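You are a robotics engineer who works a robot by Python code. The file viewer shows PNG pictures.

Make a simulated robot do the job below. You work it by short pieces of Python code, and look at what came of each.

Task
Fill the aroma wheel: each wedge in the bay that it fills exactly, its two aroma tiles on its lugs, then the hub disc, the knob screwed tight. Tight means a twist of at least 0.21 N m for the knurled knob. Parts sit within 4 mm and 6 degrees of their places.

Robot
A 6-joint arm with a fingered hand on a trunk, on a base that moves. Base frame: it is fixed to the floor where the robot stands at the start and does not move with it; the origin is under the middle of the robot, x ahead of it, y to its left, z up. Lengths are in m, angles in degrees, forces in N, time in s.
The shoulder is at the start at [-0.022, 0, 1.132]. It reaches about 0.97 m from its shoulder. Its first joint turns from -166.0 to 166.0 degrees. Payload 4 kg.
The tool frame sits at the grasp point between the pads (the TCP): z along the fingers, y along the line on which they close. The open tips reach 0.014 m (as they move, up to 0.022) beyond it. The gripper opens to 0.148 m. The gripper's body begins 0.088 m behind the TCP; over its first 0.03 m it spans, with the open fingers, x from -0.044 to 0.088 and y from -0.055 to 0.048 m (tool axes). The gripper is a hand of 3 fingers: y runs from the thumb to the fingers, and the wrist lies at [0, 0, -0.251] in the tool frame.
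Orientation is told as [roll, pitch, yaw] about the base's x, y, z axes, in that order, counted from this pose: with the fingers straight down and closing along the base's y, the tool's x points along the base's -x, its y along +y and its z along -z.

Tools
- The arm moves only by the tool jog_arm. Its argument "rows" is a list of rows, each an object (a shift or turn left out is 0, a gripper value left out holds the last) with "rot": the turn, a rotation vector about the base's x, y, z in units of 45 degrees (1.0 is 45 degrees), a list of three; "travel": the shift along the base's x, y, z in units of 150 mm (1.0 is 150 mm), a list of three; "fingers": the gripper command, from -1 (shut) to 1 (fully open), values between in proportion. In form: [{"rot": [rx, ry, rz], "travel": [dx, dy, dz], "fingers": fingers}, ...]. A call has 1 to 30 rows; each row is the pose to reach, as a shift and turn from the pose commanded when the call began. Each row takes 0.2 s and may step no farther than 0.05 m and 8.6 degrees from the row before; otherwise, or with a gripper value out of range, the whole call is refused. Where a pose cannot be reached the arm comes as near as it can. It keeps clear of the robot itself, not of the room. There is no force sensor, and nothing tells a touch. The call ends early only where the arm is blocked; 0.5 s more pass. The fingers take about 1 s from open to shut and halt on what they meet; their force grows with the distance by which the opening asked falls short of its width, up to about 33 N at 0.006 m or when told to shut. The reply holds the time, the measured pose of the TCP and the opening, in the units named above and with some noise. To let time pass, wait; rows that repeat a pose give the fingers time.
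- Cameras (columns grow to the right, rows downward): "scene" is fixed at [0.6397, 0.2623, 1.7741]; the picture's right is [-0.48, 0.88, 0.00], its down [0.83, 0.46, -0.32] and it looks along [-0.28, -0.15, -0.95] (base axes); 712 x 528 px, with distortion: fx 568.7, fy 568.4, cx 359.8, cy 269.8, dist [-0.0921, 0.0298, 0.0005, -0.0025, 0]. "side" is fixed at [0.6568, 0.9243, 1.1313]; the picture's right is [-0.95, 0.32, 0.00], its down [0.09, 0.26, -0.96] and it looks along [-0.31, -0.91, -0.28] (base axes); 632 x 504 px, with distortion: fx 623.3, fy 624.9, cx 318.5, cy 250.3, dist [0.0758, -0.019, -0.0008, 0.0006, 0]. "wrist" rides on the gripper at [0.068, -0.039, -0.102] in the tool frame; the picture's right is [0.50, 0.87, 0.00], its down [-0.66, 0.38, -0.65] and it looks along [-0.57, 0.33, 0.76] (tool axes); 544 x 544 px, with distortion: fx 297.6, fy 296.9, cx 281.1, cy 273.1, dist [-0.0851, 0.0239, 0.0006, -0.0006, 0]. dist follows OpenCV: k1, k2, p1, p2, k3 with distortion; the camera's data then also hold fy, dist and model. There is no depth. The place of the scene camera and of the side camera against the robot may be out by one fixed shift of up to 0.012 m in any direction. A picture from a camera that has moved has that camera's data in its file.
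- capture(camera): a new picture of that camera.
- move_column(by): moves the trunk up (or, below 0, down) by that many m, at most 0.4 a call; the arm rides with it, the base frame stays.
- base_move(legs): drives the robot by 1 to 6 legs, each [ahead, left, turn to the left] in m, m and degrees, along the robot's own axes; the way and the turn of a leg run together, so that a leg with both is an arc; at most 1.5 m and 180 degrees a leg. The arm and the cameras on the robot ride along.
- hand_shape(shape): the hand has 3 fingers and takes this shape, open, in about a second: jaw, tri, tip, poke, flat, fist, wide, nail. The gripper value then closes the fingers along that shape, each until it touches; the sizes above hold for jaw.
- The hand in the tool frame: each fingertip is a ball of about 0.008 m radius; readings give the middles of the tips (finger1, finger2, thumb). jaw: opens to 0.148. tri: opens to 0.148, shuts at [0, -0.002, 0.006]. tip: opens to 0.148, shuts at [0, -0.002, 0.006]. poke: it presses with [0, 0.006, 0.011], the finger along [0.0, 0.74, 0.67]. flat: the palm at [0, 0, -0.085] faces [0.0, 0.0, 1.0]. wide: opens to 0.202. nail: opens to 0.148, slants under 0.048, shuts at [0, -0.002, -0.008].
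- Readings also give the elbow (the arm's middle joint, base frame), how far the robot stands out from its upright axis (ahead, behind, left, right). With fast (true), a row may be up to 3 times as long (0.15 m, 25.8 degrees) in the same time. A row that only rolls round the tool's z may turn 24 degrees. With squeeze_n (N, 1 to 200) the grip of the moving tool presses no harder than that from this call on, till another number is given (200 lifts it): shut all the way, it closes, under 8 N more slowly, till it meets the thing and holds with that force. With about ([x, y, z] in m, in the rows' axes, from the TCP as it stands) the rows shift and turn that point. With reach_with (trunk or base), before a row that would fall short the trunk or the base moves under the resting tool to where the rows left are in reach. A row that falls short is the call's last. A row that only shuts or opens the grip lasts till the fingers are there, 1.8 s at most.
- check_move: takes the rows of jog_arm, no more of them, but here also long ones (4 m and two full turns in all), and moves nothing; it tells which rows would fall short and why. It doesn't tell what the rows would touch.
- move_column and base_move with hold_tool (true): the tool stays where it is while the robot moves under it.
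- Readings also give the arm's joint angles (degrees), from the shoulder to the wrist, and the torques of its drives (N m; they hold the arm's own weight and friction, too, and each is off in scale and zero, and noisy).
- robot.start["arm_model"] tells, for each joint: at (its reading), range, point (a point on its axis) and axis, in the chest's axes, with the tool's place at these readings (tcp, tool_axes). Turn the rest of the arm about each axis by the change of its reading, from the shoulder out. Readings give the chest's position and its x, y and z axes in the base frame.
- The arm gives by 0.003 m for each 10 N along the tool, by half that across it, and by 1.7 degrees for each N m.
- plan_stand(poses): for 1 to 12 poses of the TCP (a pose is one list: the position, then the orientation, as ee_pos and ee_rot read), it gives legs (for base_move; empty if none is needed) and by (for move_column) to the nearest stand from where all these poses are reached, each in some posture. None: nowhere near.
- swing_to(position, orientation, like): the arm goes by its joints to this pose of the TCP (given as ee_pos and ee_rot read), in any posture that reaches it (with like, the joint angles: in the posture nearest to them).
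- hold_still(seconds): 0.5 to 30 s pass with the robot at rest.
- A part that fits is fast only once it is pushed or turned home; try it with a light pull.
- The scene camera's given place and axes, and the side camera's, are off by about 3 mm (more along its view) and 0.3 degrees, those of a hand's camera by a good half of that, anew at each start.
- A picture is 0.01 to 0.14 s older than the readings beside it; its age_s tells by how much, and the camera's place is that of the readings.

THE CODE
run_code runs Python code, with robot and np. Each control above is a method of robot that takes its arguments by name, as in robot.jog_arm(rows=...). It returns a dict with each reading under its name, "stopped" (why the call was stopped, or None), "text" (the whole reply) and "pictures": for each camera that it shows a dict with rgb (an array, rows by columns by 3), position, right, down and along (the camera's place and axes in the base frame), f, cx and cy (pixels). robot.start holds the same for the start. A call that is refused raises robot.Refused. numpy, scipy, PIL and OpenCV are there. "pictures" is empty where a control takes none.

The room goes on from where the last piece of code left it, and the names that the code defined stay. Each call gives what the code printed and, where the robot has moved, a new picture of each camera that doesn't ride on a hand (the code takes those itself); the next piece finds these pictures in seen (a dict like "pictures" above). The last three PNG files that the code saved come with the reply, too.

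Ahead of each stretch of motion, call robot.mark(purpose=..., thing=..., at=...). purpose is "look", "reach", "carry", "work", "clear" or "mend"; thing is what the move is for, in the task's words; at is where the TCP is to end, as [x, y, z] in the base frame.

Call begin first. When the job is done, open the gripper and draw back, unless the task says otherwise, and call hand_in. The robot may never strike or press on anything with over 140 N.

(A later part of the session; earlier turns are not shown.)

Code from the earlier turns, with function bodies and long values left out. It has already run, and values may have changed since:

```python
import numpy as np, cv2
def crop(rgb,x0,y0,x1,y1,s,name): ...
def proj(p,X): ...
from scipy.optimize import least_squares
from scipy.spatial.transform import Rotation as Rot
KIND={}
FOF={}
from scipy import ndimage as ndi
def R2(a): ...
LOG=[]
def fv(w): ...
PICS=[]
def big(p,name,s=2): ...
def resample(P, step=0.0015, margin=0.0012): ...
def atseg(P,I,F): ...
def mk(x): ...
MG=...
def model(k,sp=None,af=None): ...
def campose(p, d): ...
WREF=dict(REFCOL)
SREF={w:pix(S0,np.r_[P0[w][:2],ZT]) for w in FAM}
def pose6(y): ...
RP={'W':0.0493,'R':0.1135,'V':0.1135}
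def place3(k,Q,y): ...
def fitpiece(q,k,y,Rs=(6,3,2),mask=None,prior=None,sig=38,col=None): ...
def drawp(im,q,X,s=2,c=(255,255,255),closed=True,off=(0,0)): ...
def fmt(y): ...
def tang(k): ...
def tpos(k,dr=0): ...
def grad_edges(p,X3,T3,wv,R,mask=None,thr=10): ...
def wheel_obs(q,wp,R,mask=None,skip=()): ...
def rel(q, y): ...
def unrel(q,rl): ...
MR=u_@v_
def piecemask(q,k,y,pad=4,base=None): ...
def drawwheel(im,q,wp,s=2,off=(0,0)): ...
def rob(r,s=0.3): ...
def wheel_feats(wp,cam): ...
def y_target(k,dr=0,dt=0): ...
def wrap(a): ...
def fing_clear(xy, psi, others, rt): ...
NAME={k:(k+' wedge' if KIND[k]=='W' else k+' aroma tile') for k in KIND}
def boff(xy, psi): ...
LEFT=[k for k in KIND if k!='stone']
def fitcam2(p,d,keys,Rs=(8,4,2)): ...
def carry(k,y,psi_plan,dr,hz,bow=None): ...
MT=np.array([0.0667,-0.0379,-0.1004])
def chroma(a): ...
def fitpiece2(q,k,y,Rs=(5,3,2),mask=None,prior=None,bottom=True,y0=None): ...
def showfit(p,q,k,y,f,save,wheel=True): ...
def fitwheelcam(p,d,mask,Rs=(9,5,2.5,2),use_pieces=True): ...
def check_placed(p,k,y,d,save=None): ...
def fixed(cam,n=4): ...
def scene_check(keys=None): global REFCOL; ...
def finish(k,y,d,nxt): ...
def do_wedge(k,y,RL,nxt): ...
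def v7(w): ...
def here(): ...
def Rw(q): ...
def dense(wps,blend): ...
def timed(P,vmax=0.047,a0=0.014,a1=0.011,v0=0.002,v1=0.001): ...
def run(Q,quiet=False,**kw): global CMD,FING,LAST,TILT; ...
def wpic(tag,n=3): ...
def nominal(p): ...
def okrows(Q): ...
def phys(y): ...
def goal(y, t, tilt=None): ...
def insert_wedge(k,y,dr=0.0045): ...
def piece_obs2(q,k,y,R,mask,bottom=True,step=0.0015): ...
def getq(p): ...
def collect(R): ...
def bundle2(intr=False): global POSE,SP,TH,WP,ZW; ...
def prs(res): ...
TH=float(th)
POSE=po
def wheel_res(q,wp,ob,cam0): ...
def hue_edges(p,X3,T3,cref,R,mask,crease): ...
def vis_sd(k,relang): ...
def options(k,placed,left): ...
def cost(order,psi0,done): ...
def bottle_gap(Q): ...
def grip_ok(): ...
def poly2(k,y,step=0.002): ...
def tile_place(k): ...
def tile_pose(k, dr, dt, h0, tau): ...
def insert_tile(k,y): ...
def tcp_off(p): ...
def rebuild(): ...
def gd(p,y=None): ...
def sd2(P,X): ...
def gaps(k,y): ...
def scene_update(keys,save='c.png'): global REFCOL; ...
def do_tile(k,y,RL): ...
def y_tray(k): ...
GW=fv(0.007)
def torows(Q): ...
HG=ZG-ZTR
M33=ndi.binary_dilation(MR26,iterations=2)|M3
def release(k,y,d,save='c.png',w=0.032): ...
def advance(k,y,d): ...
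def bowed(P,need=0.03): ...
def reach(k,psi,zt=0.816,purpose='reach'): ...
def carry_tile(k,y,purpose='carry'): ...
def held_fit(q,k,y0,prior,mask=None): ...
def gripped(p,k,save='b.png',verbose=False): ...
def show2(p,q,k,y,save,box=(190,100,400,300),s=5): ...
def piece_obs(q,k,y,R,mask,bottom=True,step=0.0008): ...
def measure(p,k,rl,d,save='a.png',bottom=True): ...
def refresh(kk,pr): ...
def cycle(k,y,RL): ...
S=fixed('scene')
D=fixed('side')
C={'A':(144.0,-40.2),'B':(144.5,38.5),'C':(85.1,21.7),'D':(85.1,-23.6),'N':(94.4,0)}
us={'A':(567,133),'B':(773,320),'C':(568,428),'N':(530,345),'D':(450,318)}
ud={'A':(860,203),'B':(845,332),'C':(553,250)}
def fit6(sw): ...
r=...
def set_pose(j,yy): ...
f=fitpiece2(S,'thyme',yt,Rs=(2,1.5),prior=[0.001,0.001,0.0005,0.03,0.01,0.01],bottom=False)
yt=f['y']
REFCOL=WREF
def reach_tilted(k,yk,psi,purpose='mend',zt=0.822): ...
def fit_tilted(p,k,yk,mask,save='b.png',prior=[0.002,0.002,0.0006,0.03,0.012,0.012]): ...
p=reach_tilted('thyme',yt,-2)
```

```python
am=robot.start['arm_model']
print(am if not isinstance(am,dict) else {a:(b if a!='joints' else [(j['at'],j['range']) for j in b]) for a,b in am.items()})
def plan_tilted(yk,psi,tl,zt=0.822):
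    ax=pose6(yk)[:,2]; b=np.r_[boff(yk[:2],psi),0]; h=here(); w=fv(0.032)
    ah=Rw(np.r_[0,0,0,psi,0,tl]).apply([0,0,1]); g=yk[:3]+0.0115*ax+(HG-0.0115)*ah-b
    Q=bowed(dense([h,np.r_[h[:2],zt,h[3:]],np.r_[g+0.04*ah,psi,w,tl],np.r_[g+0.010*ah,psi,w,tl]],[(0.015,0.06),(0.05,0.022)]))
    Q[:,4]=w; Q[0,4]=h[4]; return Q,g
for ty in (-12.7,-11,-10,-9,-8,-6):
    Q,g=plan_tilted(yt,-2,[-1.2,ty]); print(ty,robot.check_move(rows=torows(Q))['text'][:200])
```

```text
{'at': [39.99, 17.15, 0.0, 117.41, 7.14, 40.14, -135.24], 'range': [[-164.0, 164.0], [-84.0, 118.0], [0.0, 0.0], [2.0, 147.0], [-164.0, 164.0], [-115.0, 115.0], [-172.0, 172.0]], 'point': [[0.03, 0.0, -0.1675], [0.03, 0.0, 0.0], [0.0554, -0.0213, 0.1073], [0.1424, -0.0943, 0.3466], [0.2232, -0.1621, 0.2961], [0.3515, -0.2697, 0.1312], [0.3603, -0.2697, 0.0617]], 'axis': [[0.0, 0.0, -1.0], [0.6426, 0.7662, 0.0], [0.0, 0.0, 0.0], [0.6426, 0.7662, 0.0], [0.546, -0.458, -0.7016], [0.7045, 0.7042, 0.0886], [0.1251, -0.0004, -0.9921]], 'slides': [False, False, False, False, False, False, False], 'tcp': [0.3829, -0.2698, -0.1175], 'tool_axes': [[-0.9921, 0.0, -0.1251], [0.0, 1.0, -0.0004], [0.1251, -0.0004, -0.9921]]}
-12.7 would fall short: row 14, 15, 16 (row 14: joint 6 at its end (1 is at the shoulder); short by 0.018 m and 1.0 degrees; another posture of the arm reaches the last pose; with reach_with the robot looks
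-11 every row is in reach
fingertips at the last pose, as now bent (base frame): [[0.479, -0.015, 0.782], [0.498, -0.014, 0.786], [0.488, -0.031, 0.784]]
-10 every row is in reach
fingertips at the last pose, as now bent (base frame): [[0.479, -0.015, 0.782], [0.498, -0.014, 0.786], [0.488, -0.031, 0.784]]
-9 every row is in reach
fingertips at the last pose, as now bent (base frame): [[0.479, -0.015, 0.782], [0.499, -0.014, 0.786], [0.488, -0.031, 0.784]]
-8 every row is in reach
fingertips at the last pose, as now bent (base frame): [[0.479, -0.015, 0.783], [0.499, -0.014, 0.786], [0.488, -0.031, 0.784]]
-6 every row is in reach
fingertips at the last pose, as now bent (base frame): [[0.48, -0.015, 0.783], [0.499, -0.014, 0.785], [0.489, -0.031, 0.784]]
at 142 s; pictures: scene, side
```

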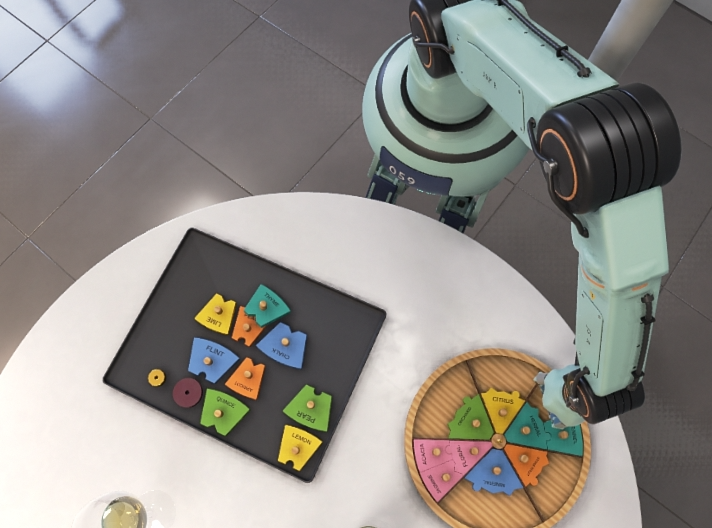

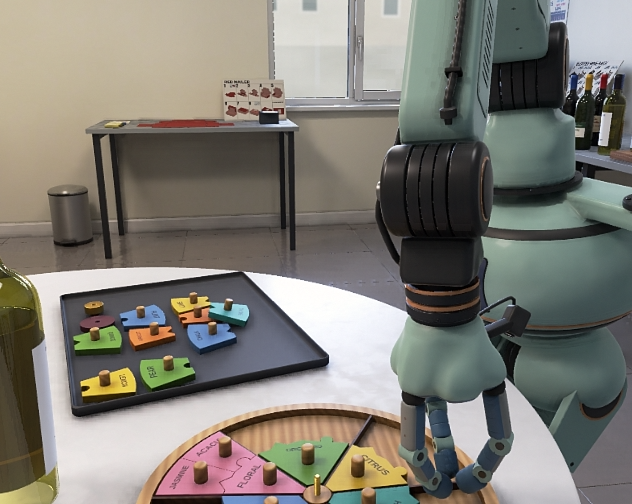

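```python
AM=robot.start['arm_model']
def fk(qd,L=None):
    L=LAST if L is None else L
    R=np.eye(3); t=np.zeros(3)
    for i in range(7):
        ax=np.array(AM['axis'][i]); 
        if np.linalg.norm(ax)<0.5: continue
        ax=ax/np.linalg.norm(ax); pt=np.array(AM['point'][i]); Ri=Rot.from_rotvec(ax*np.radians(qd[i]-AM['at'][i])).as_matrix()
        t=t+R@(pt-Ri@pt); R=R@Ri
    Cx=np.array(L['chest axes']).T; 
    return Cx@(R@np.array(AM['tcp'])+t)+L['chest position'],Cx@R@np.array(AM['tool_axes']).T
print(fk(LAST['joint angles']),LAST['ee_pos'])
def ik(Q,q0=None):
    q=np.array(LAST['joint angles'] if q0 is None else q0,float); out=[]; idx=[0,1,3,4,5,6]
    for c in Q:
        Rt=Rw(c).as_matrix()@np.diag([-1,1,-1.])
        def res(x):
            qq=q.copy(); qq[idx]=x; t,R=fk(qq); return np.r_[(t-c[:3])*1000,Rot.from_matrix(R@Rt.T).as_rotvec()*300]
        q[idx]=least_squares(res,q[idx]).x; out.append(q.copy())
    return np.array(out)
for ty in (-10,-7):
    Q,g=plan_tilted(yt,-2,[-1.2,ty]); print(ty); print(np.round(ik(Q)[::2],1)); print(np.round(ik(np.r_[Q,[np.r_[g,Q[-1,3:]]]])[-1],1))
```

```text
(array([0.3959, 0.5122, 0.7961]), array([[-0.9671,  0.2388, -0.0871],
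       [ 0.2363,  0.9709,  0.0386],
       [ 0.0938,  0.0168, -0.9954]])) [0.3958, 0.5122, 0.7969]
-10
[[ -47.3   47.3    0.    96.7    0.2   32.9  -29.1]
 [ -43.5   41.9    0.   104.8   -1.9   29.4  -32.3]
 [ -34.9   37.     0.   116.    -6.3   21.4  -38.7]
 [ -24.3   33.6    0.   124.   -11.4   14.4  -46.2]
 [ -11.8   31.8    0.   128.6  -14.     8.8  -57.9]
 [   1.6   31.7    0.   129.4   -0.4    5.   -86.6]
 [  13.4   33.     0.   126.7   33.6    5.  -133.8]
 [  17.5   37.5    0.   123.3   59.1    4.6 -163.8]]
[  17.3   40.2    0.   122.1   76.3    4.  -180.9]
-7
[[ -47.3   47.3    0.    96.7    0.2   32.9  -29.1]
 [ -43.3   42.     0.   104.6   -1.4   29.7  -32.8]
 [ -34.6   37.2    0.   115.3   -4.8   22.4  -40.4]
 [ -23.9   33.9    0.   122.8   -8.    16.3  -49.9]
 [ -11.6   32.2    0.   126.9   -8.4   11.7  -63.7]
 [   1.5   32.1    0.   127.2   -0.8    9.2  -86.2]
 [  12.9   33.5    0.   124.1   12.7    9.2 -112.5]
 [  16.9   37.9    0.   120.8   22.     7.9 -126.3]]
[  16.8   40.5    0.   119.7   26.7    6.5 -130.9]
at 142 s; pictures: none, as the robot has not moved
```

```python
TL=[-2.4,-8.4]
Q,g=plan_tilted(yt,-2,TL); J=ik(np.r_[Q,[np.r_[g,Q[-1,3:]]]]); print(np.round(J[:,4:],1).tolist())
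assert np.abs(J[:,4]).max()<25 and J[:,5].min()>3
okrows(Q); robot.mark(purpose='mend',thing=NAME['thyme'],at=[float(v) for v in g]); r=run(Q); print(r['fingertips'],r['joint angles'])
p=wpic('pre thyme')
y1,q=fit_tilted(p,'thyme',yt,M33); print(tcp_off(p)*1000,p['b']*1000)
```

```text
[[0.2, 32.9, -29.1], [-0.4, 32.5, -30.1], [-1.8, 29.7, -32.4], [-3.8, 25.9, -35.5], [-6.1, 22.3, -38.8], [-8.6, 18.9, -42.4], [-11.2, 15.9, -46.3], [-13.4, 13.1, -51.0], [-14.7, 10.7, -56.9], [-13.8, 8.8, -65.2], [-9.3, 7.3, -77.1], [-0.2, 6.5, -93.4], [9.6, 6.4, -109.0], [18.1, 6.0, -121.1], [25.0, 4.9, -128.9], [28.2, 4.4, -132.1], [34.4, 3.6, -138.2]]
Traceback (most recent call last):
  File "code77", line 4, in <module>
    assert np.abs(J[:,4]).max()<25 and J[:,5].min()>3
           ^^^^^^^^^^^^^^^^^^^^^^^^^^^^^^^^^^^^^^^^^^
AssertionError
at 142 s; pictures: none, as the robot has not moved
```

```python
TL=[-2.6,-8.0]
Q,g=plan_tilted(yt,-2,TL); J=ik(np.r_[Q,[np.r_[g,Q[-1,3:]]]]); print(np.round(J[-3:,4:],1).tolist())
okrows(Q); robot.mark(purpose='mend',thing=NAME['thyme'],at=[float(v) for v in g]); r=run(Q); print(r['fingertips'],r['joint angles'])
p=wpic('pre thyme')
y1,q=fit_tilted(p,'thyme',yt,M33); print(tcp_off(p)*1000,p['b']*1000)
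```

```text
[[18.9, 5.3, -122.6], [21.2, 4.7, -124.9], [25.5, 3.9, -129.2]]
rows 16 t 145.9 cmd [ 0.4886 -0.0185  0.7902 -2.     -0.5676 -2.6    -8.    ] err mm [-1.4 -0.6 -0.3] rot [-2.4, -8.0, -1.8] w 0.0322 stop None
[[0.0215, 0.0116, 0.0067], [-0.0214, 0.0125, 0.0065], [-0.0009, -0.0243, 0.0061]] [16.3, 38.7, 0.0, 121.7, 20.7, 4.7, -124.6]
tray cam d [-2.71  0.41  0.4 ] [-0.05 -0.12  0.1 ] n 677 mad 0.08
xyz [495.44 -21.57 759.69] yaw 167.13 tilt [ -2.1  -12.37] moved [ 0.68 -0.05 -0.7 ] 109 110 mad 0.14 peg in cam [ -2.88 -25.8  152.59]
[-1.4879 -1.5116  0.553 ] [ 1.0424 -1.9633  0.    ]
at 146 s; pictures: scene, side, b.png
```

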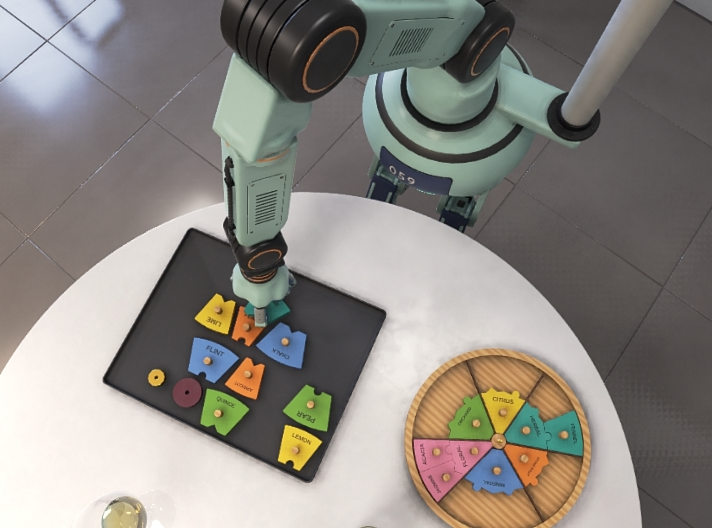

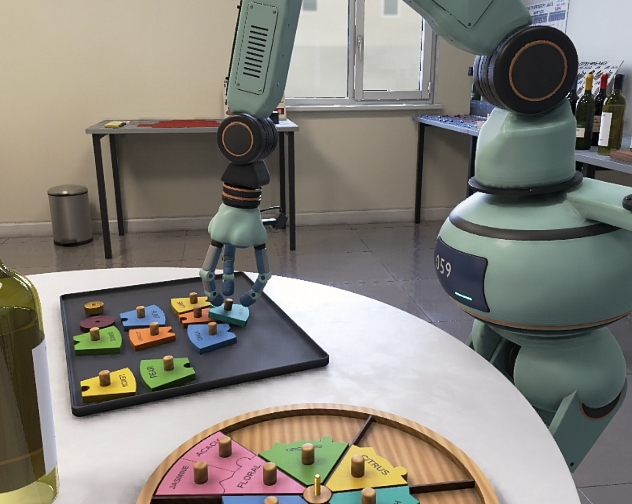

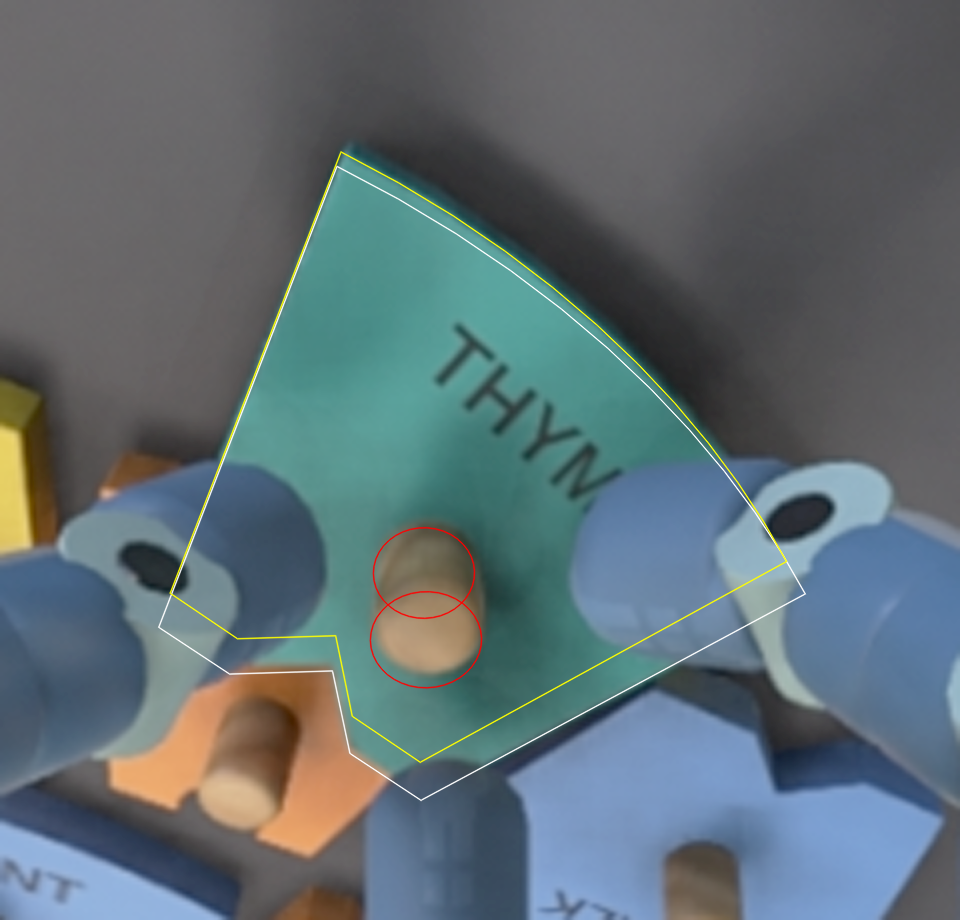

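```python
def peg_top(p,q,yk,hp=0.0155):
    # centre of the bright end face of the peg, in pixels
    c=proj(q,(yk[:3]+pose6(yk)[:,2]*hp)[None])[0]; x0,y0=(c-24).astype(int); im=p['f32'][y0:y0+48,x0:x0+48]
    wood=(im[...,0]>im[...,2]*1.25)&(im[...,0]>im[...,1]*1.08)&(im[...,0]<im[...,1]*1.45)
    lab,n=ndi.label(wood); j=lab[24,24]
    return lab==j,(x0,y0)
out=[]
for dx in (-3,-1.5,0,1.5,3):
    for dy in (-3,-1.5,0,1.5,3):
        ys=yt.copy(); ys[:2]+=np.array([dx,dy])/1000
        f=fitpiece2(q,'thyme',ys,Rs=(3,2,2),mask=M33,prior=[0.002,0.002,0.0006,0.03,0.012,0.012],y0=yt)
        if f: out.append(f)
out.sort(key=lambda f:-f['inl'])
for f in out[:8]: print(fmt(f['y']),f['inl'],f['n'],round(f['mad'],2))
show2(p,q,'thyme',out[0]['y'],'b.png',box=(170,80,410,310),s=4)
show2(p,q,'thyme',yt,'a.png',box=(170,80,410,310),s=4)
```

```text
xyz [495.44 -21.55 759.68] yaw 167.17 tilt [ -2.09 -12.34] 109 110 0.15
xyz [495.44 -21.57 759.69] yaw 167.13 tilt [ -2.1  -12.37] 109 110 0.14
xyz [495.45 -21.56 759.67] yaw 167.13 tilt [ -2.07 -12.38] 108 109 0.15
xyz [495.43 -21.55 759.68] yaw 167.17 tilt [ -2.08 -12.38] 107 109 0.16
xyz [495.45 -21.55 759.66] yaw 167.16 tilt [ -2.07 -12.37] 107 108 0.15
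xyz [495.42 -21.56 759.7 ] yaw 167.15 tilt [ -2.07 -12.37] 105 107 0.14
xyz [495.45 -21.56 759.67] yaw 167.14 tilt [ -2.09 -12.37] 105 107 0.16
xyz [495.53 -21.45 759.51] yaw 167.11 tilt [ -2.08 -12.38] 89 91 0.15
at 146 s; pictures: b.png, a.png
```

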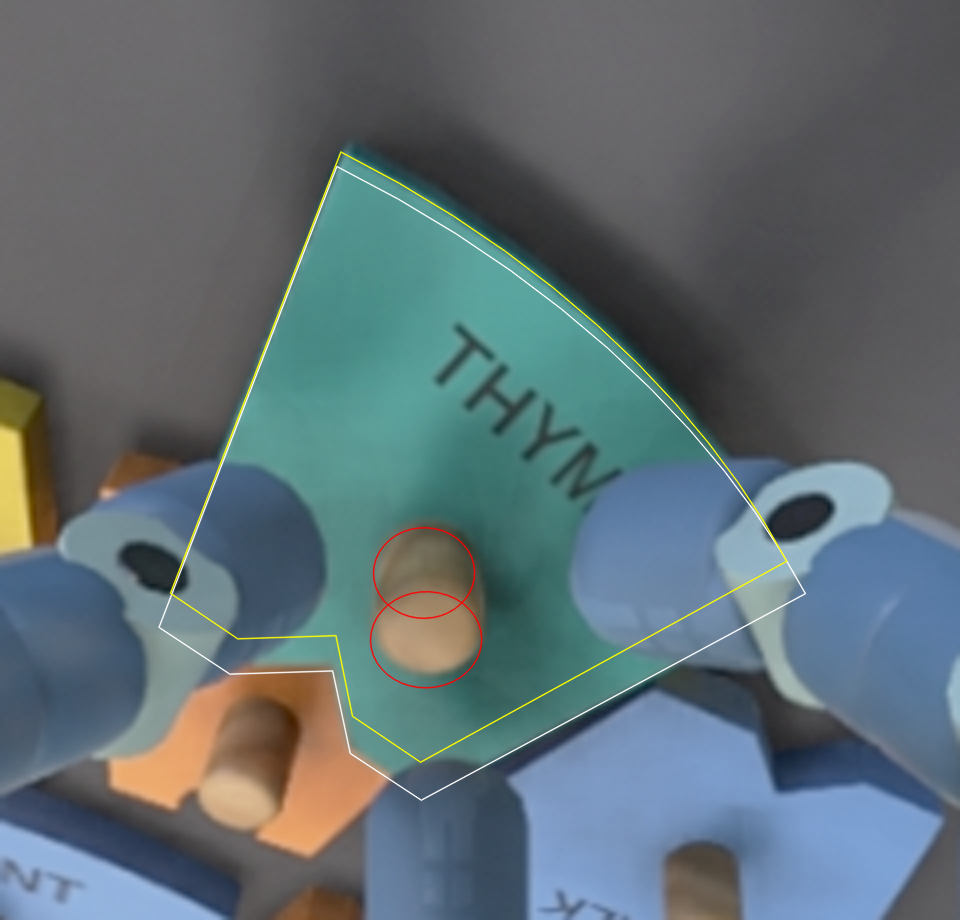

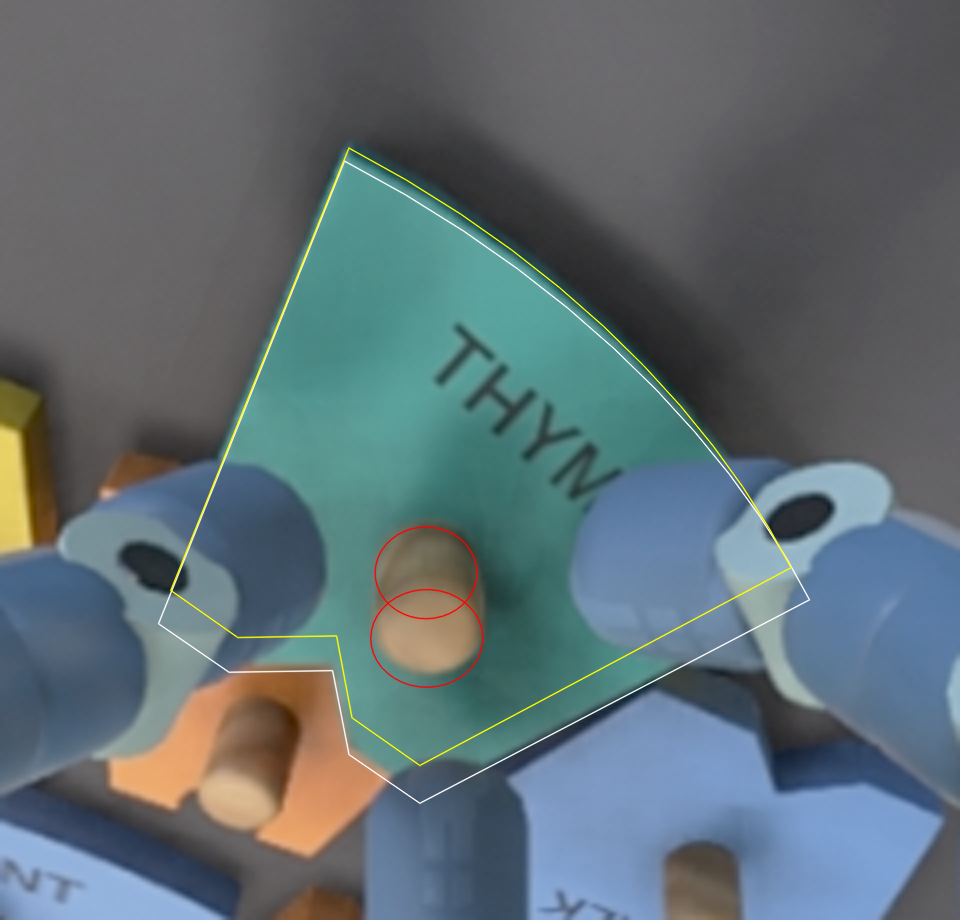

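```python
def piece_obs(q,k,y,R,mask,bottom=True,step=0.0008):
    P=model(k); I,F=resample(P,step); Q,U=atseg(P,I,F); Rm=pose6(y); L=np.c_[Q-[RP[KIND[k]],0],np.zeros(len(Q))]
    X=L@Rm.T+y[:3]; T=np.c_[U,np.zeros(len(U))]@Rm.T; N=np.c_[U[:,1],-U[:,0],np.zeros(len(U))]@Rm.T
    v=q['position']-X; nz=Rm[:,2]; fc=(v*N).sum(1)/(v@nz); wpx=fc*TH*q['f']/np.linalg.norm(v,axis=1)*0.8
    top=(wpx<0.3)|(wpx>1.9); cr=np.where(wpx>1.9,1,0 if bottom else 2)
    Ls=[L[top]]; Ts=[T[top]]; cs=[cr[top]]
    if bottom:
        b=wpx>3.5; Lb=L[b]-[0,0,TH]; poly=proj(q,place3(k,P,y)).astype(np.float32)
        if len(Lb):
            out=np.array([cv2.pointPolygonTest(poly,(float(a),float(c)),True)<-3 for a,c in proj(q,Lb@Rm.T+y[:3])])
            Ls.append(Lb[out]); Ts.append(T[b][out]); cs.append(np.zeros(out.sum(),int))
        b=(wpx>=0.3)&(wpx<1.4)
        if b.any(): Ls.append(L[b][::2]-[0,0,TH*0.6]); Ts.append(T[b][::2]); cs.append(np.zeros(len(Ts[-1]),int))
    L=np.concatenate(Ls); T=np.concatenate(Ts); cr=np.concatenate(cs)
    E,nv,ok=hue_edges(q,L@Rm.T+y[:3],T,chroma(REFCOL[FOF[k]]),R,mask,cr)
    return L[ok],E[ok],nv[ok]
fs=held_fit(q,'thyme',yt,[0.002,0.002,0.0006,0.03,0.012,0.012],M33)
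for f in fs: print(fmt(f['y']),f['inl'],f['n'],round(f['mad'],2))
y1=fs[0]['y']
show2(p,q,'thyme',y1,'b.png',box=(170,80,410,310),s=4); showfit(p,q,'thyme',y1,fs[0],'a.png',wheel=False)
```

```text
xyz [494.17 -21.88 760.06] yaw 166.49 tilt [ -1.28 -12.78] 104 108 0.08
xyz [494.17 -21.88 760.05] yaw 166.50 tilt [ -1.27 -12.78] 104 108 0.07
xyz [494.17 -21.88 760.05] yaw 166.49 tilt [ -1.26 -12.78] 104 108 0.08
xyz [494.17 -21.89 760.06] yaw 166.48 tilt [ -1.29 -12.8 ] 104 108 0.07
xyz [494.18 -21.89 760.05] yaw 166.48 tilt [ -1.27 -12.79] 104 108 0.07
xyz [494.17 -21.88 760.06] yaw 166.49 tilt [ -1.27 -12.77] 104 108 0.07
xyz [494.17 -21.88 760.05] yaw 166.50 tilt [ -1.25 -12.76] 95 99 0.07
at 146 s; pictures: b.png, a.png
```

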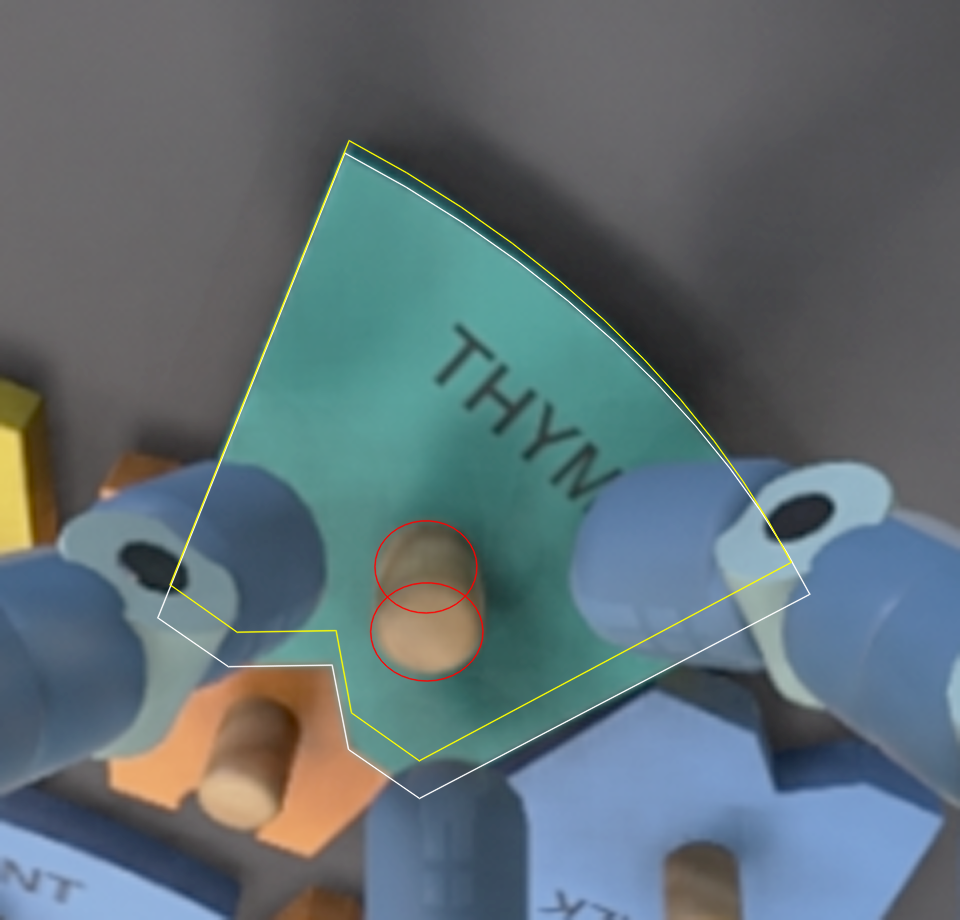

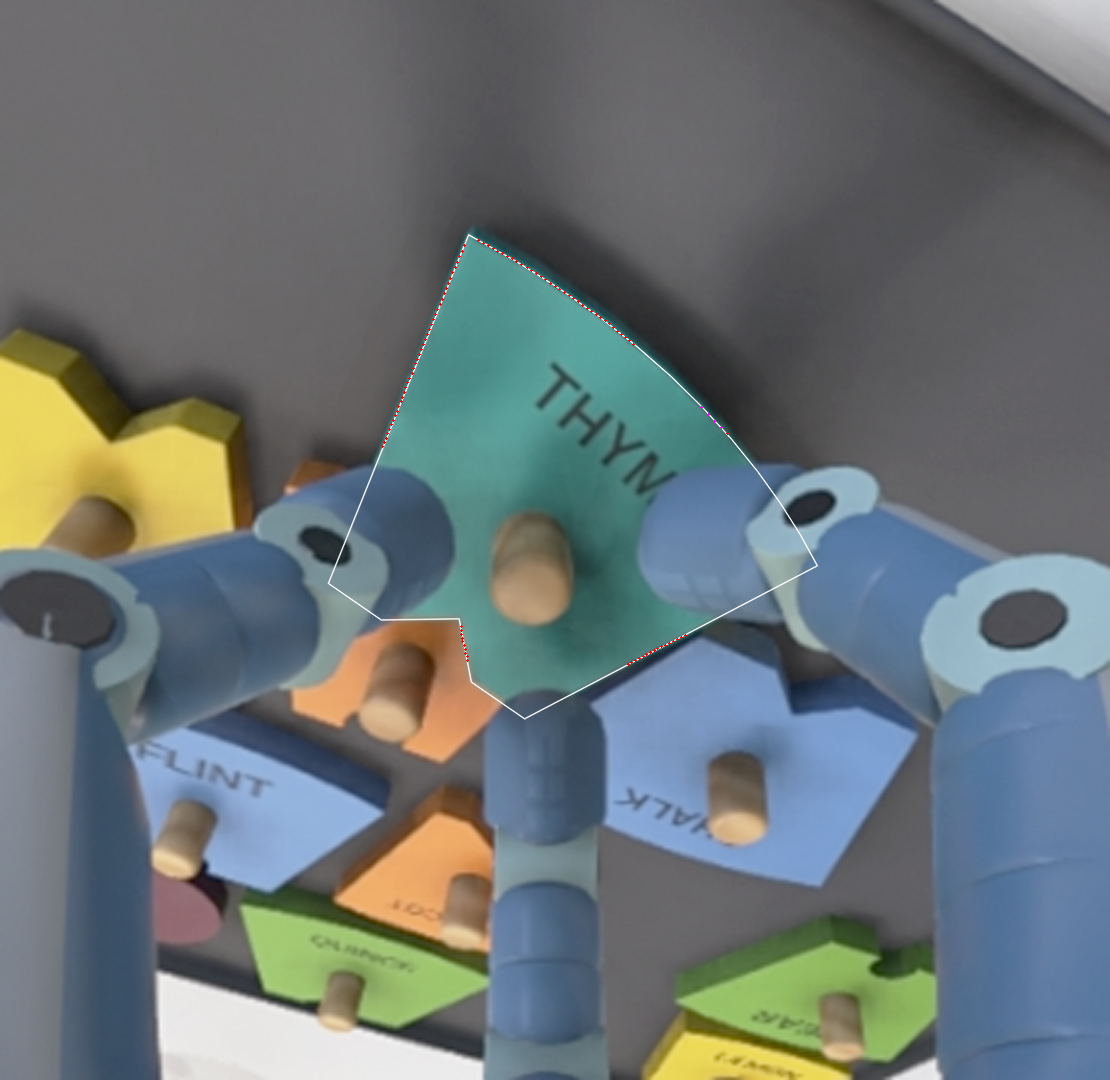

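```python
p['y']=y1
ax=pose6(y1)[:,2]; ah=Rw(here()).apply([0,0,1]); off=tcp_off(p)
G=here(); G[:3]=y1[:3]+0.0115*ax+(HG-0.0115+0.0003)*ah-(0.8*off+0.2*p['b']); G[4]=fv(0.024)
G1=here()*0.35+G*0.65; G1[4]=G[4]; G2=G.copy(); G2[4]=GW
okrows(np.array([G1,G,G2])); robot.mark(purpose='mend',thing=NAME['thyme'],at=[float(v) for v in G[:3]])
SQ=8
r=run([G1,G,G2],squeeze_n=SQ); print(r['fingertips'],grip_ok())
p=wpic('grip thyme'); y2,q=fit_tilted(p,'thyme',y1,MG,prior=[0.002,0.002,0.001,0.05,0.05,0.05]); RL=rel(q,y2)
print('peg base in tool',np.round((MR.T@RL[1]+MT)*1000,1),np.degrees((MR.T@RL[0][:,2])[:2]))
```

```text
rows 3 t 147.5 cmd [ 0.4913 -0.0196  0.7799 -2.     -0.9054 -2.6    -8.    ] err mm [-1.7 -0.3 -0.8] rot [-2.4, -8.0, -1.8] w 0.0131 stop None
[[0.0132, 0.0081, 0.0058], [-0.0097, 0.0058, 0.0046], [-0.0001, -0.0148, 0.0046]] False
tray cam d [-2.02  0.75  0.39] [-0.1  -0.15  0.09] n 654 mad 0.08
xyz [492.82 -20.47 759.48] yaw 167.76 tilt [ -1.67 -13.75] moved [-1.35  1.42 -0.58] 101 104 mad 0.11 peg in cam [  0.68 -21.19 142.06]
peg base in tool [ 0.8  1.3 21. ] [ 5.5503 -1.173 ]
at 148 s; pictures: scene, side, b.png
```

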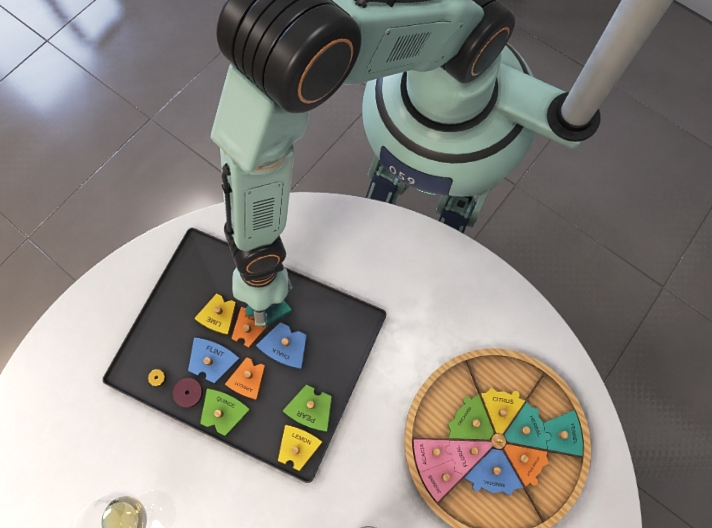

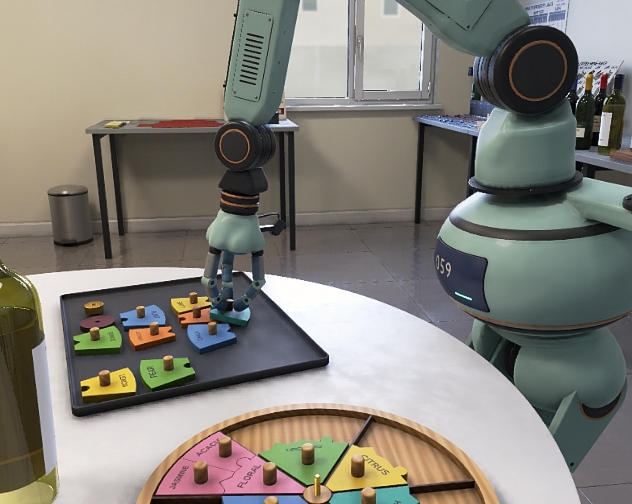

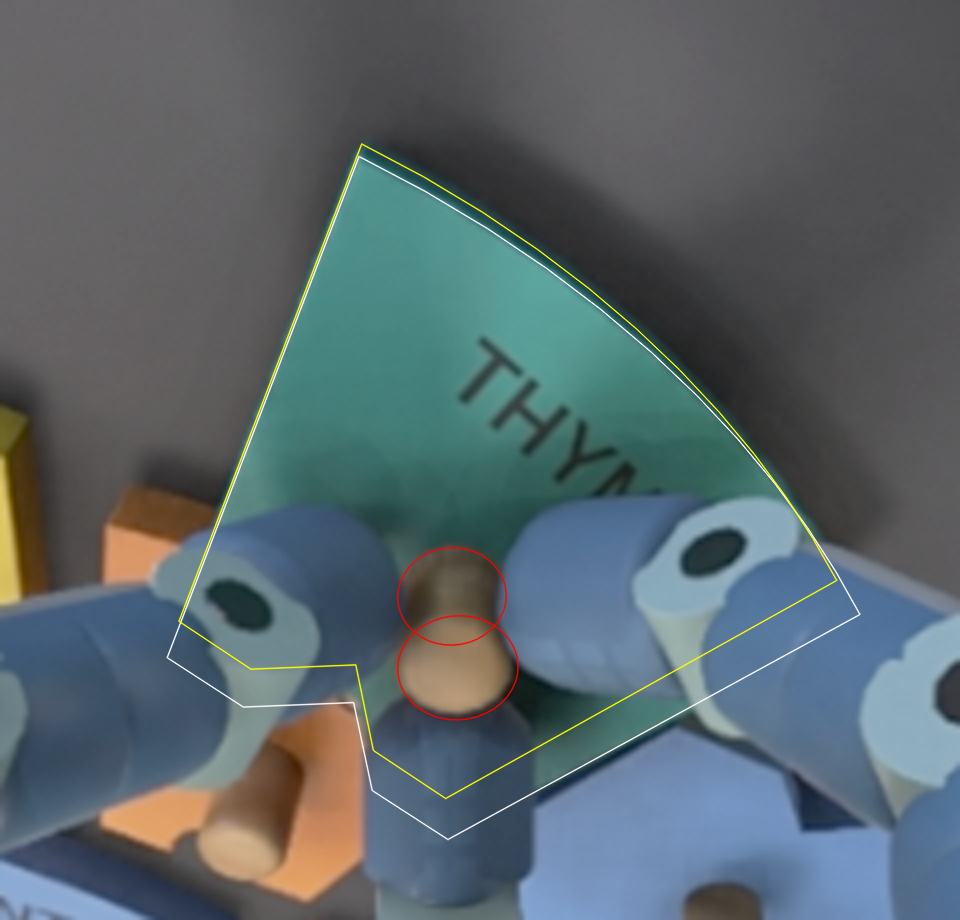

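```python
r=robot.capture(camera='wrist'); print(r['text'][:600])
big(p,'a.png')
D=fixed('side'); crop(D['rgb'],185,265,275,340,12,'c.png')
```

```text
taken
at 148 s; pictures: a.png, c.png
```

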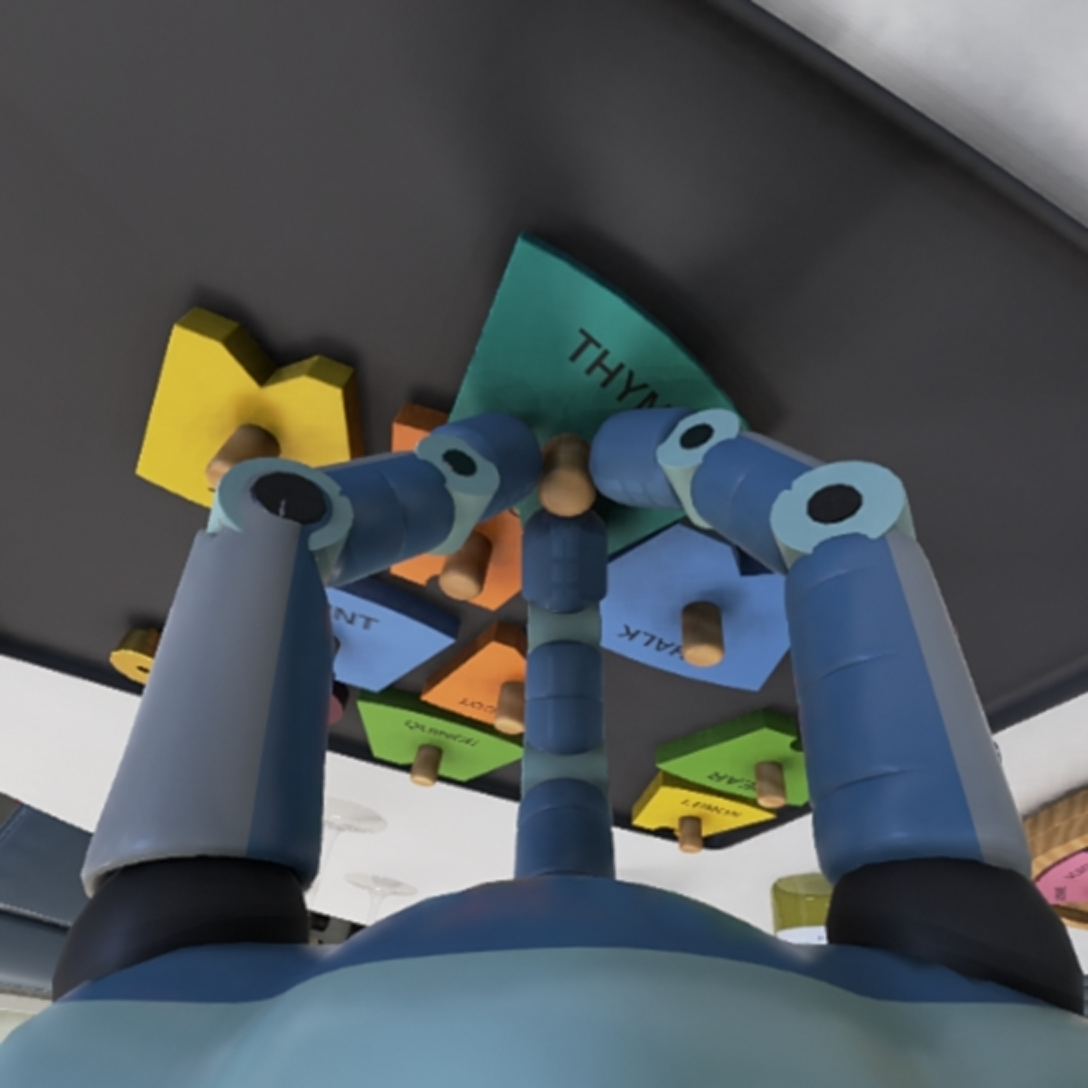

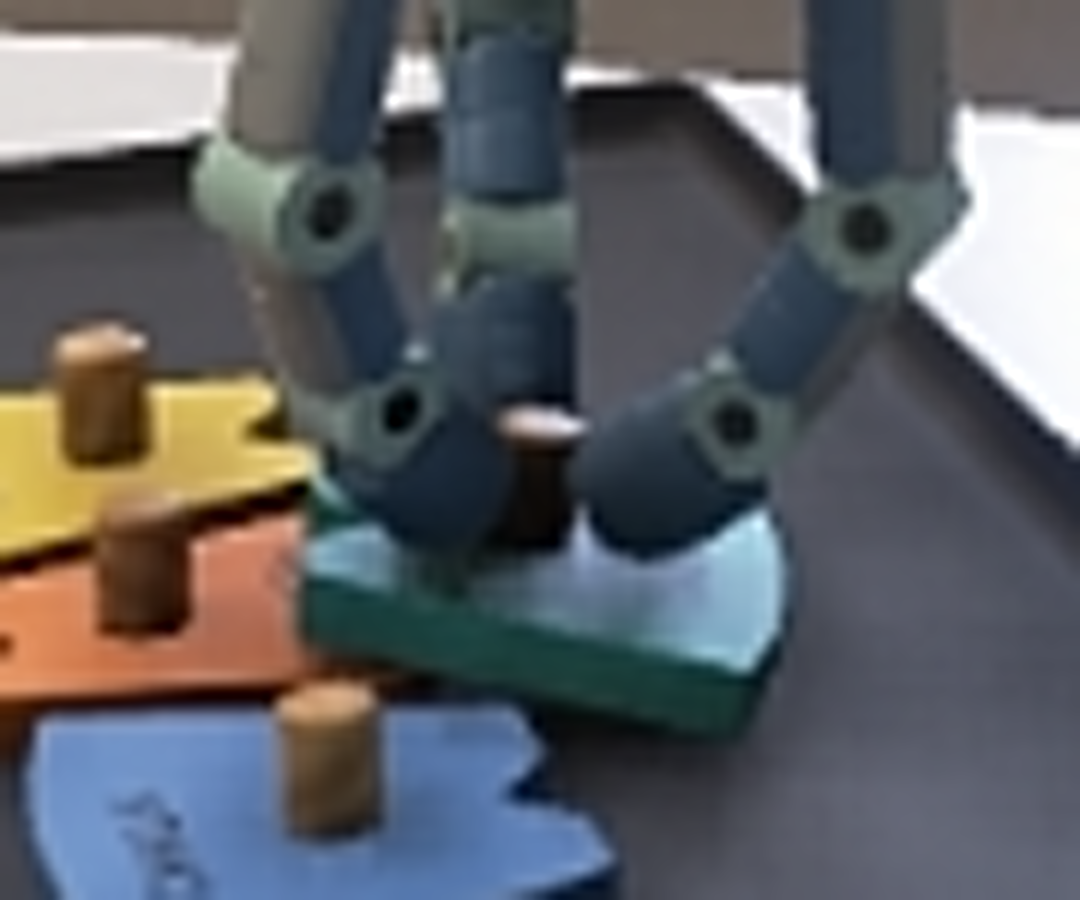

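```python
def circ(t):
    t=np.array(t)[:,:2]*1000; A=2*(t[1:]-t[0]); c=np.linalg.solve(A,(t[1:]**2).sum(1)-(t[0]**2).sum()); return np.round(c,1),round(float(np.linalg.norm(t[0]-c)),1)
G=here(); G[4]=-1
r=run([G],squeeze_n=8); print(r['fingertips'],circ(r['fingertips']))
for L in LOG:
    if L['cmd'][4 if len(L['cmd'])>4 else 0]<-0.8 if len(L['cmd'])>4 else False: print(L['time'],circ(L['fingertips']),L['grip_width'])
p=wpic('grip thyme'); y2,q=fit_tilted(p,'thyme',y2,MG,prior=[0.002,0.002,0.001,0.05,0.05,0.05]); RL=rel(q,y2)
print('peg base in tool',np.round((MR.T@RL[1]+MT)*1000,1),np.degrees((MR.T@RL[0][:,2])[:2]))
```

```text
rows 1 t 148.1 cmd [ 0.4913 -0.0196  0.7799 -2.     -1.     -2.6    -8.    ] err mm [-1.7 -0.3 -0.9] rot [-2.4, -8.0, -1.8] w 0.0139 stop None
[[0.0111, 0.0064, 0.0051], [-0.0089, 0.0054, 0.0051], [-0.0001, -0.0148, 0.0046]] (array([ 1.5, -2.1]), 12.8)
Traceback (most recent call last):
  File "code83", line 7, in <module>
    if L['cmd'][4 if len(L['cmd'])>4 else 0]<-0.8 if len(L['cmd'])>4 else False: print(L['time'],circ(L['fingertips']),L['grip_width'])
                                                         ~^^^^^^^
KeyError: 'cmd'
at 148 s; pictures: scene, side
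```

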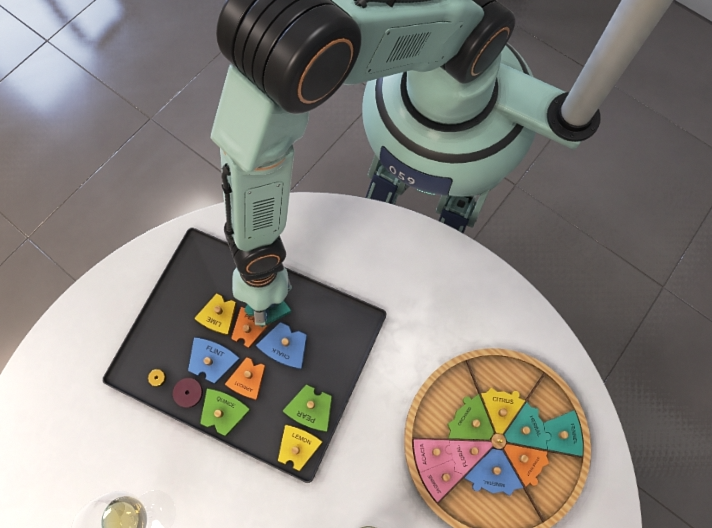

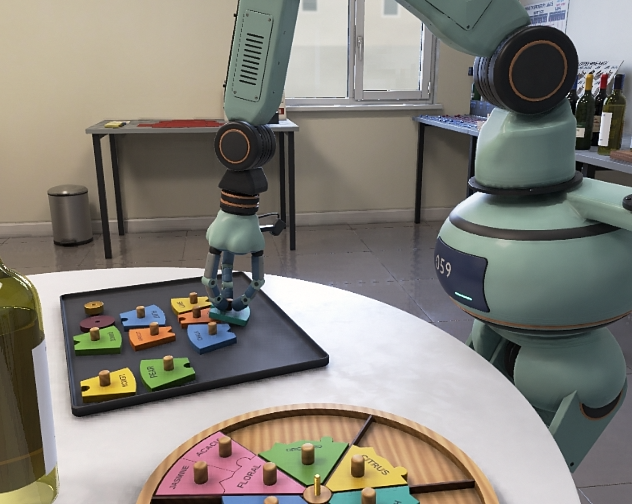

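```python
for L in LOG:
    if 'cmd' in L and len(L['cmd'])>4 and L['cmd'][4]<-0.8: print(L['time'],L['cmd'][4],circ(L['fingertips']),L['grip_width'])
p=wpic('grip thyme'); y2,q=fit_tilted(p,'thyme',y2,MG,prior=[0.002,0.002,0.001,0.05,0.05,0.05]); RL=rel(q,y2)
print('peg base in tool',np.round((MR.T@RL[1]+MT)*1000,1),np.degrees((MR.T@RL[0][:,2])[:2]))
D=fixed('side'); crop(D['rgb'],185,265,275,340,12,'c.png')
```

```text
74.7 -1.0 (array([0.1, 0.9]), 19.1) 0.0215
75.7 -1.0 (array([-0.5,  3.4]), 11.6) 0.0083
79.0 -1.0 (array([-0.6, -0.4]), 12.4) 0.0107
82.5 -1.0 (array([-0.6, -0.1]), 12.3) 0.0107
83.8 -1.0 (array([-1.5, -0.6]), 11.9) 0.0106
89.6 -1.0 (array([-0.7,  3.3]), 12.4) 0.0082
90.7 -1.0 (array([-0.9,  3.1]), 12.3) 0.0093
95.1 -1.0 (array([-0.8,  3.2]), 12.3) 0.0101
97.2 -1.0 (array([-0.8,  3.2]), 12.3) 0.0093
103.2 -1.0 (array([-0.1, -0.6]), 13.0) 0.011
107.1 -1.0 (array([-0.5, -0.1]), 6.7) 0.0
110.8 -0.9054054054054054 (array([-2.3, -2.4]), 13.5) 0.0163
113.4 -0.9054054054054054 (array([-0.8, -0.7]), 11.9) 0.0123
116.3 -0.9054054054054054 (array([-0.6, -0.8]), 11.8) 0.0119
118.3 -0.9054054054054054 (array([-1.9, -0.5]), 12.3) 0.0121
124.1 -0.9054054054054054 (array([-0.5, -1.5]), 12.1) 0.0124
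128.5 -0.9054054054054054 (array([-0.5, -1.5]), 12.1) 0.0135
130.6 -0.9054054054054054 (array([-1.2, -1.2]), 12.5) 0.013
138.0 -0.9054054054054054 (array([-0.8, -0.1]), 11.9) 0.0105
142.4 -0.9054054054054054 (array([-0. ,  0.1]), 11.5) 0.0065
147.5 -0.9054054054054054 (array([ 2.6, -1. ]), 14.0) 0.0131
148.1 -1.0 (array([ 1.5, -2.1]), 12.8) 0.0139
tray cam d [-2.01  0.76  0.31] [-0.1  -0.14  0.09] n 651 mad 0.08
xyz [493.17 -21.25 760.4 ] yaw 165.85 tilt [ -2.23 -13.45] moved [ 0.35 -0.79  0.93] 102 103 mad 0.11 peg in cam [ -0.28 -20.55 141.39]
peg base in tool [ 0.2  0.5 20.1] [ 5.2727 -0.6117]
at 148 s; pictures: b.png, c.png
```

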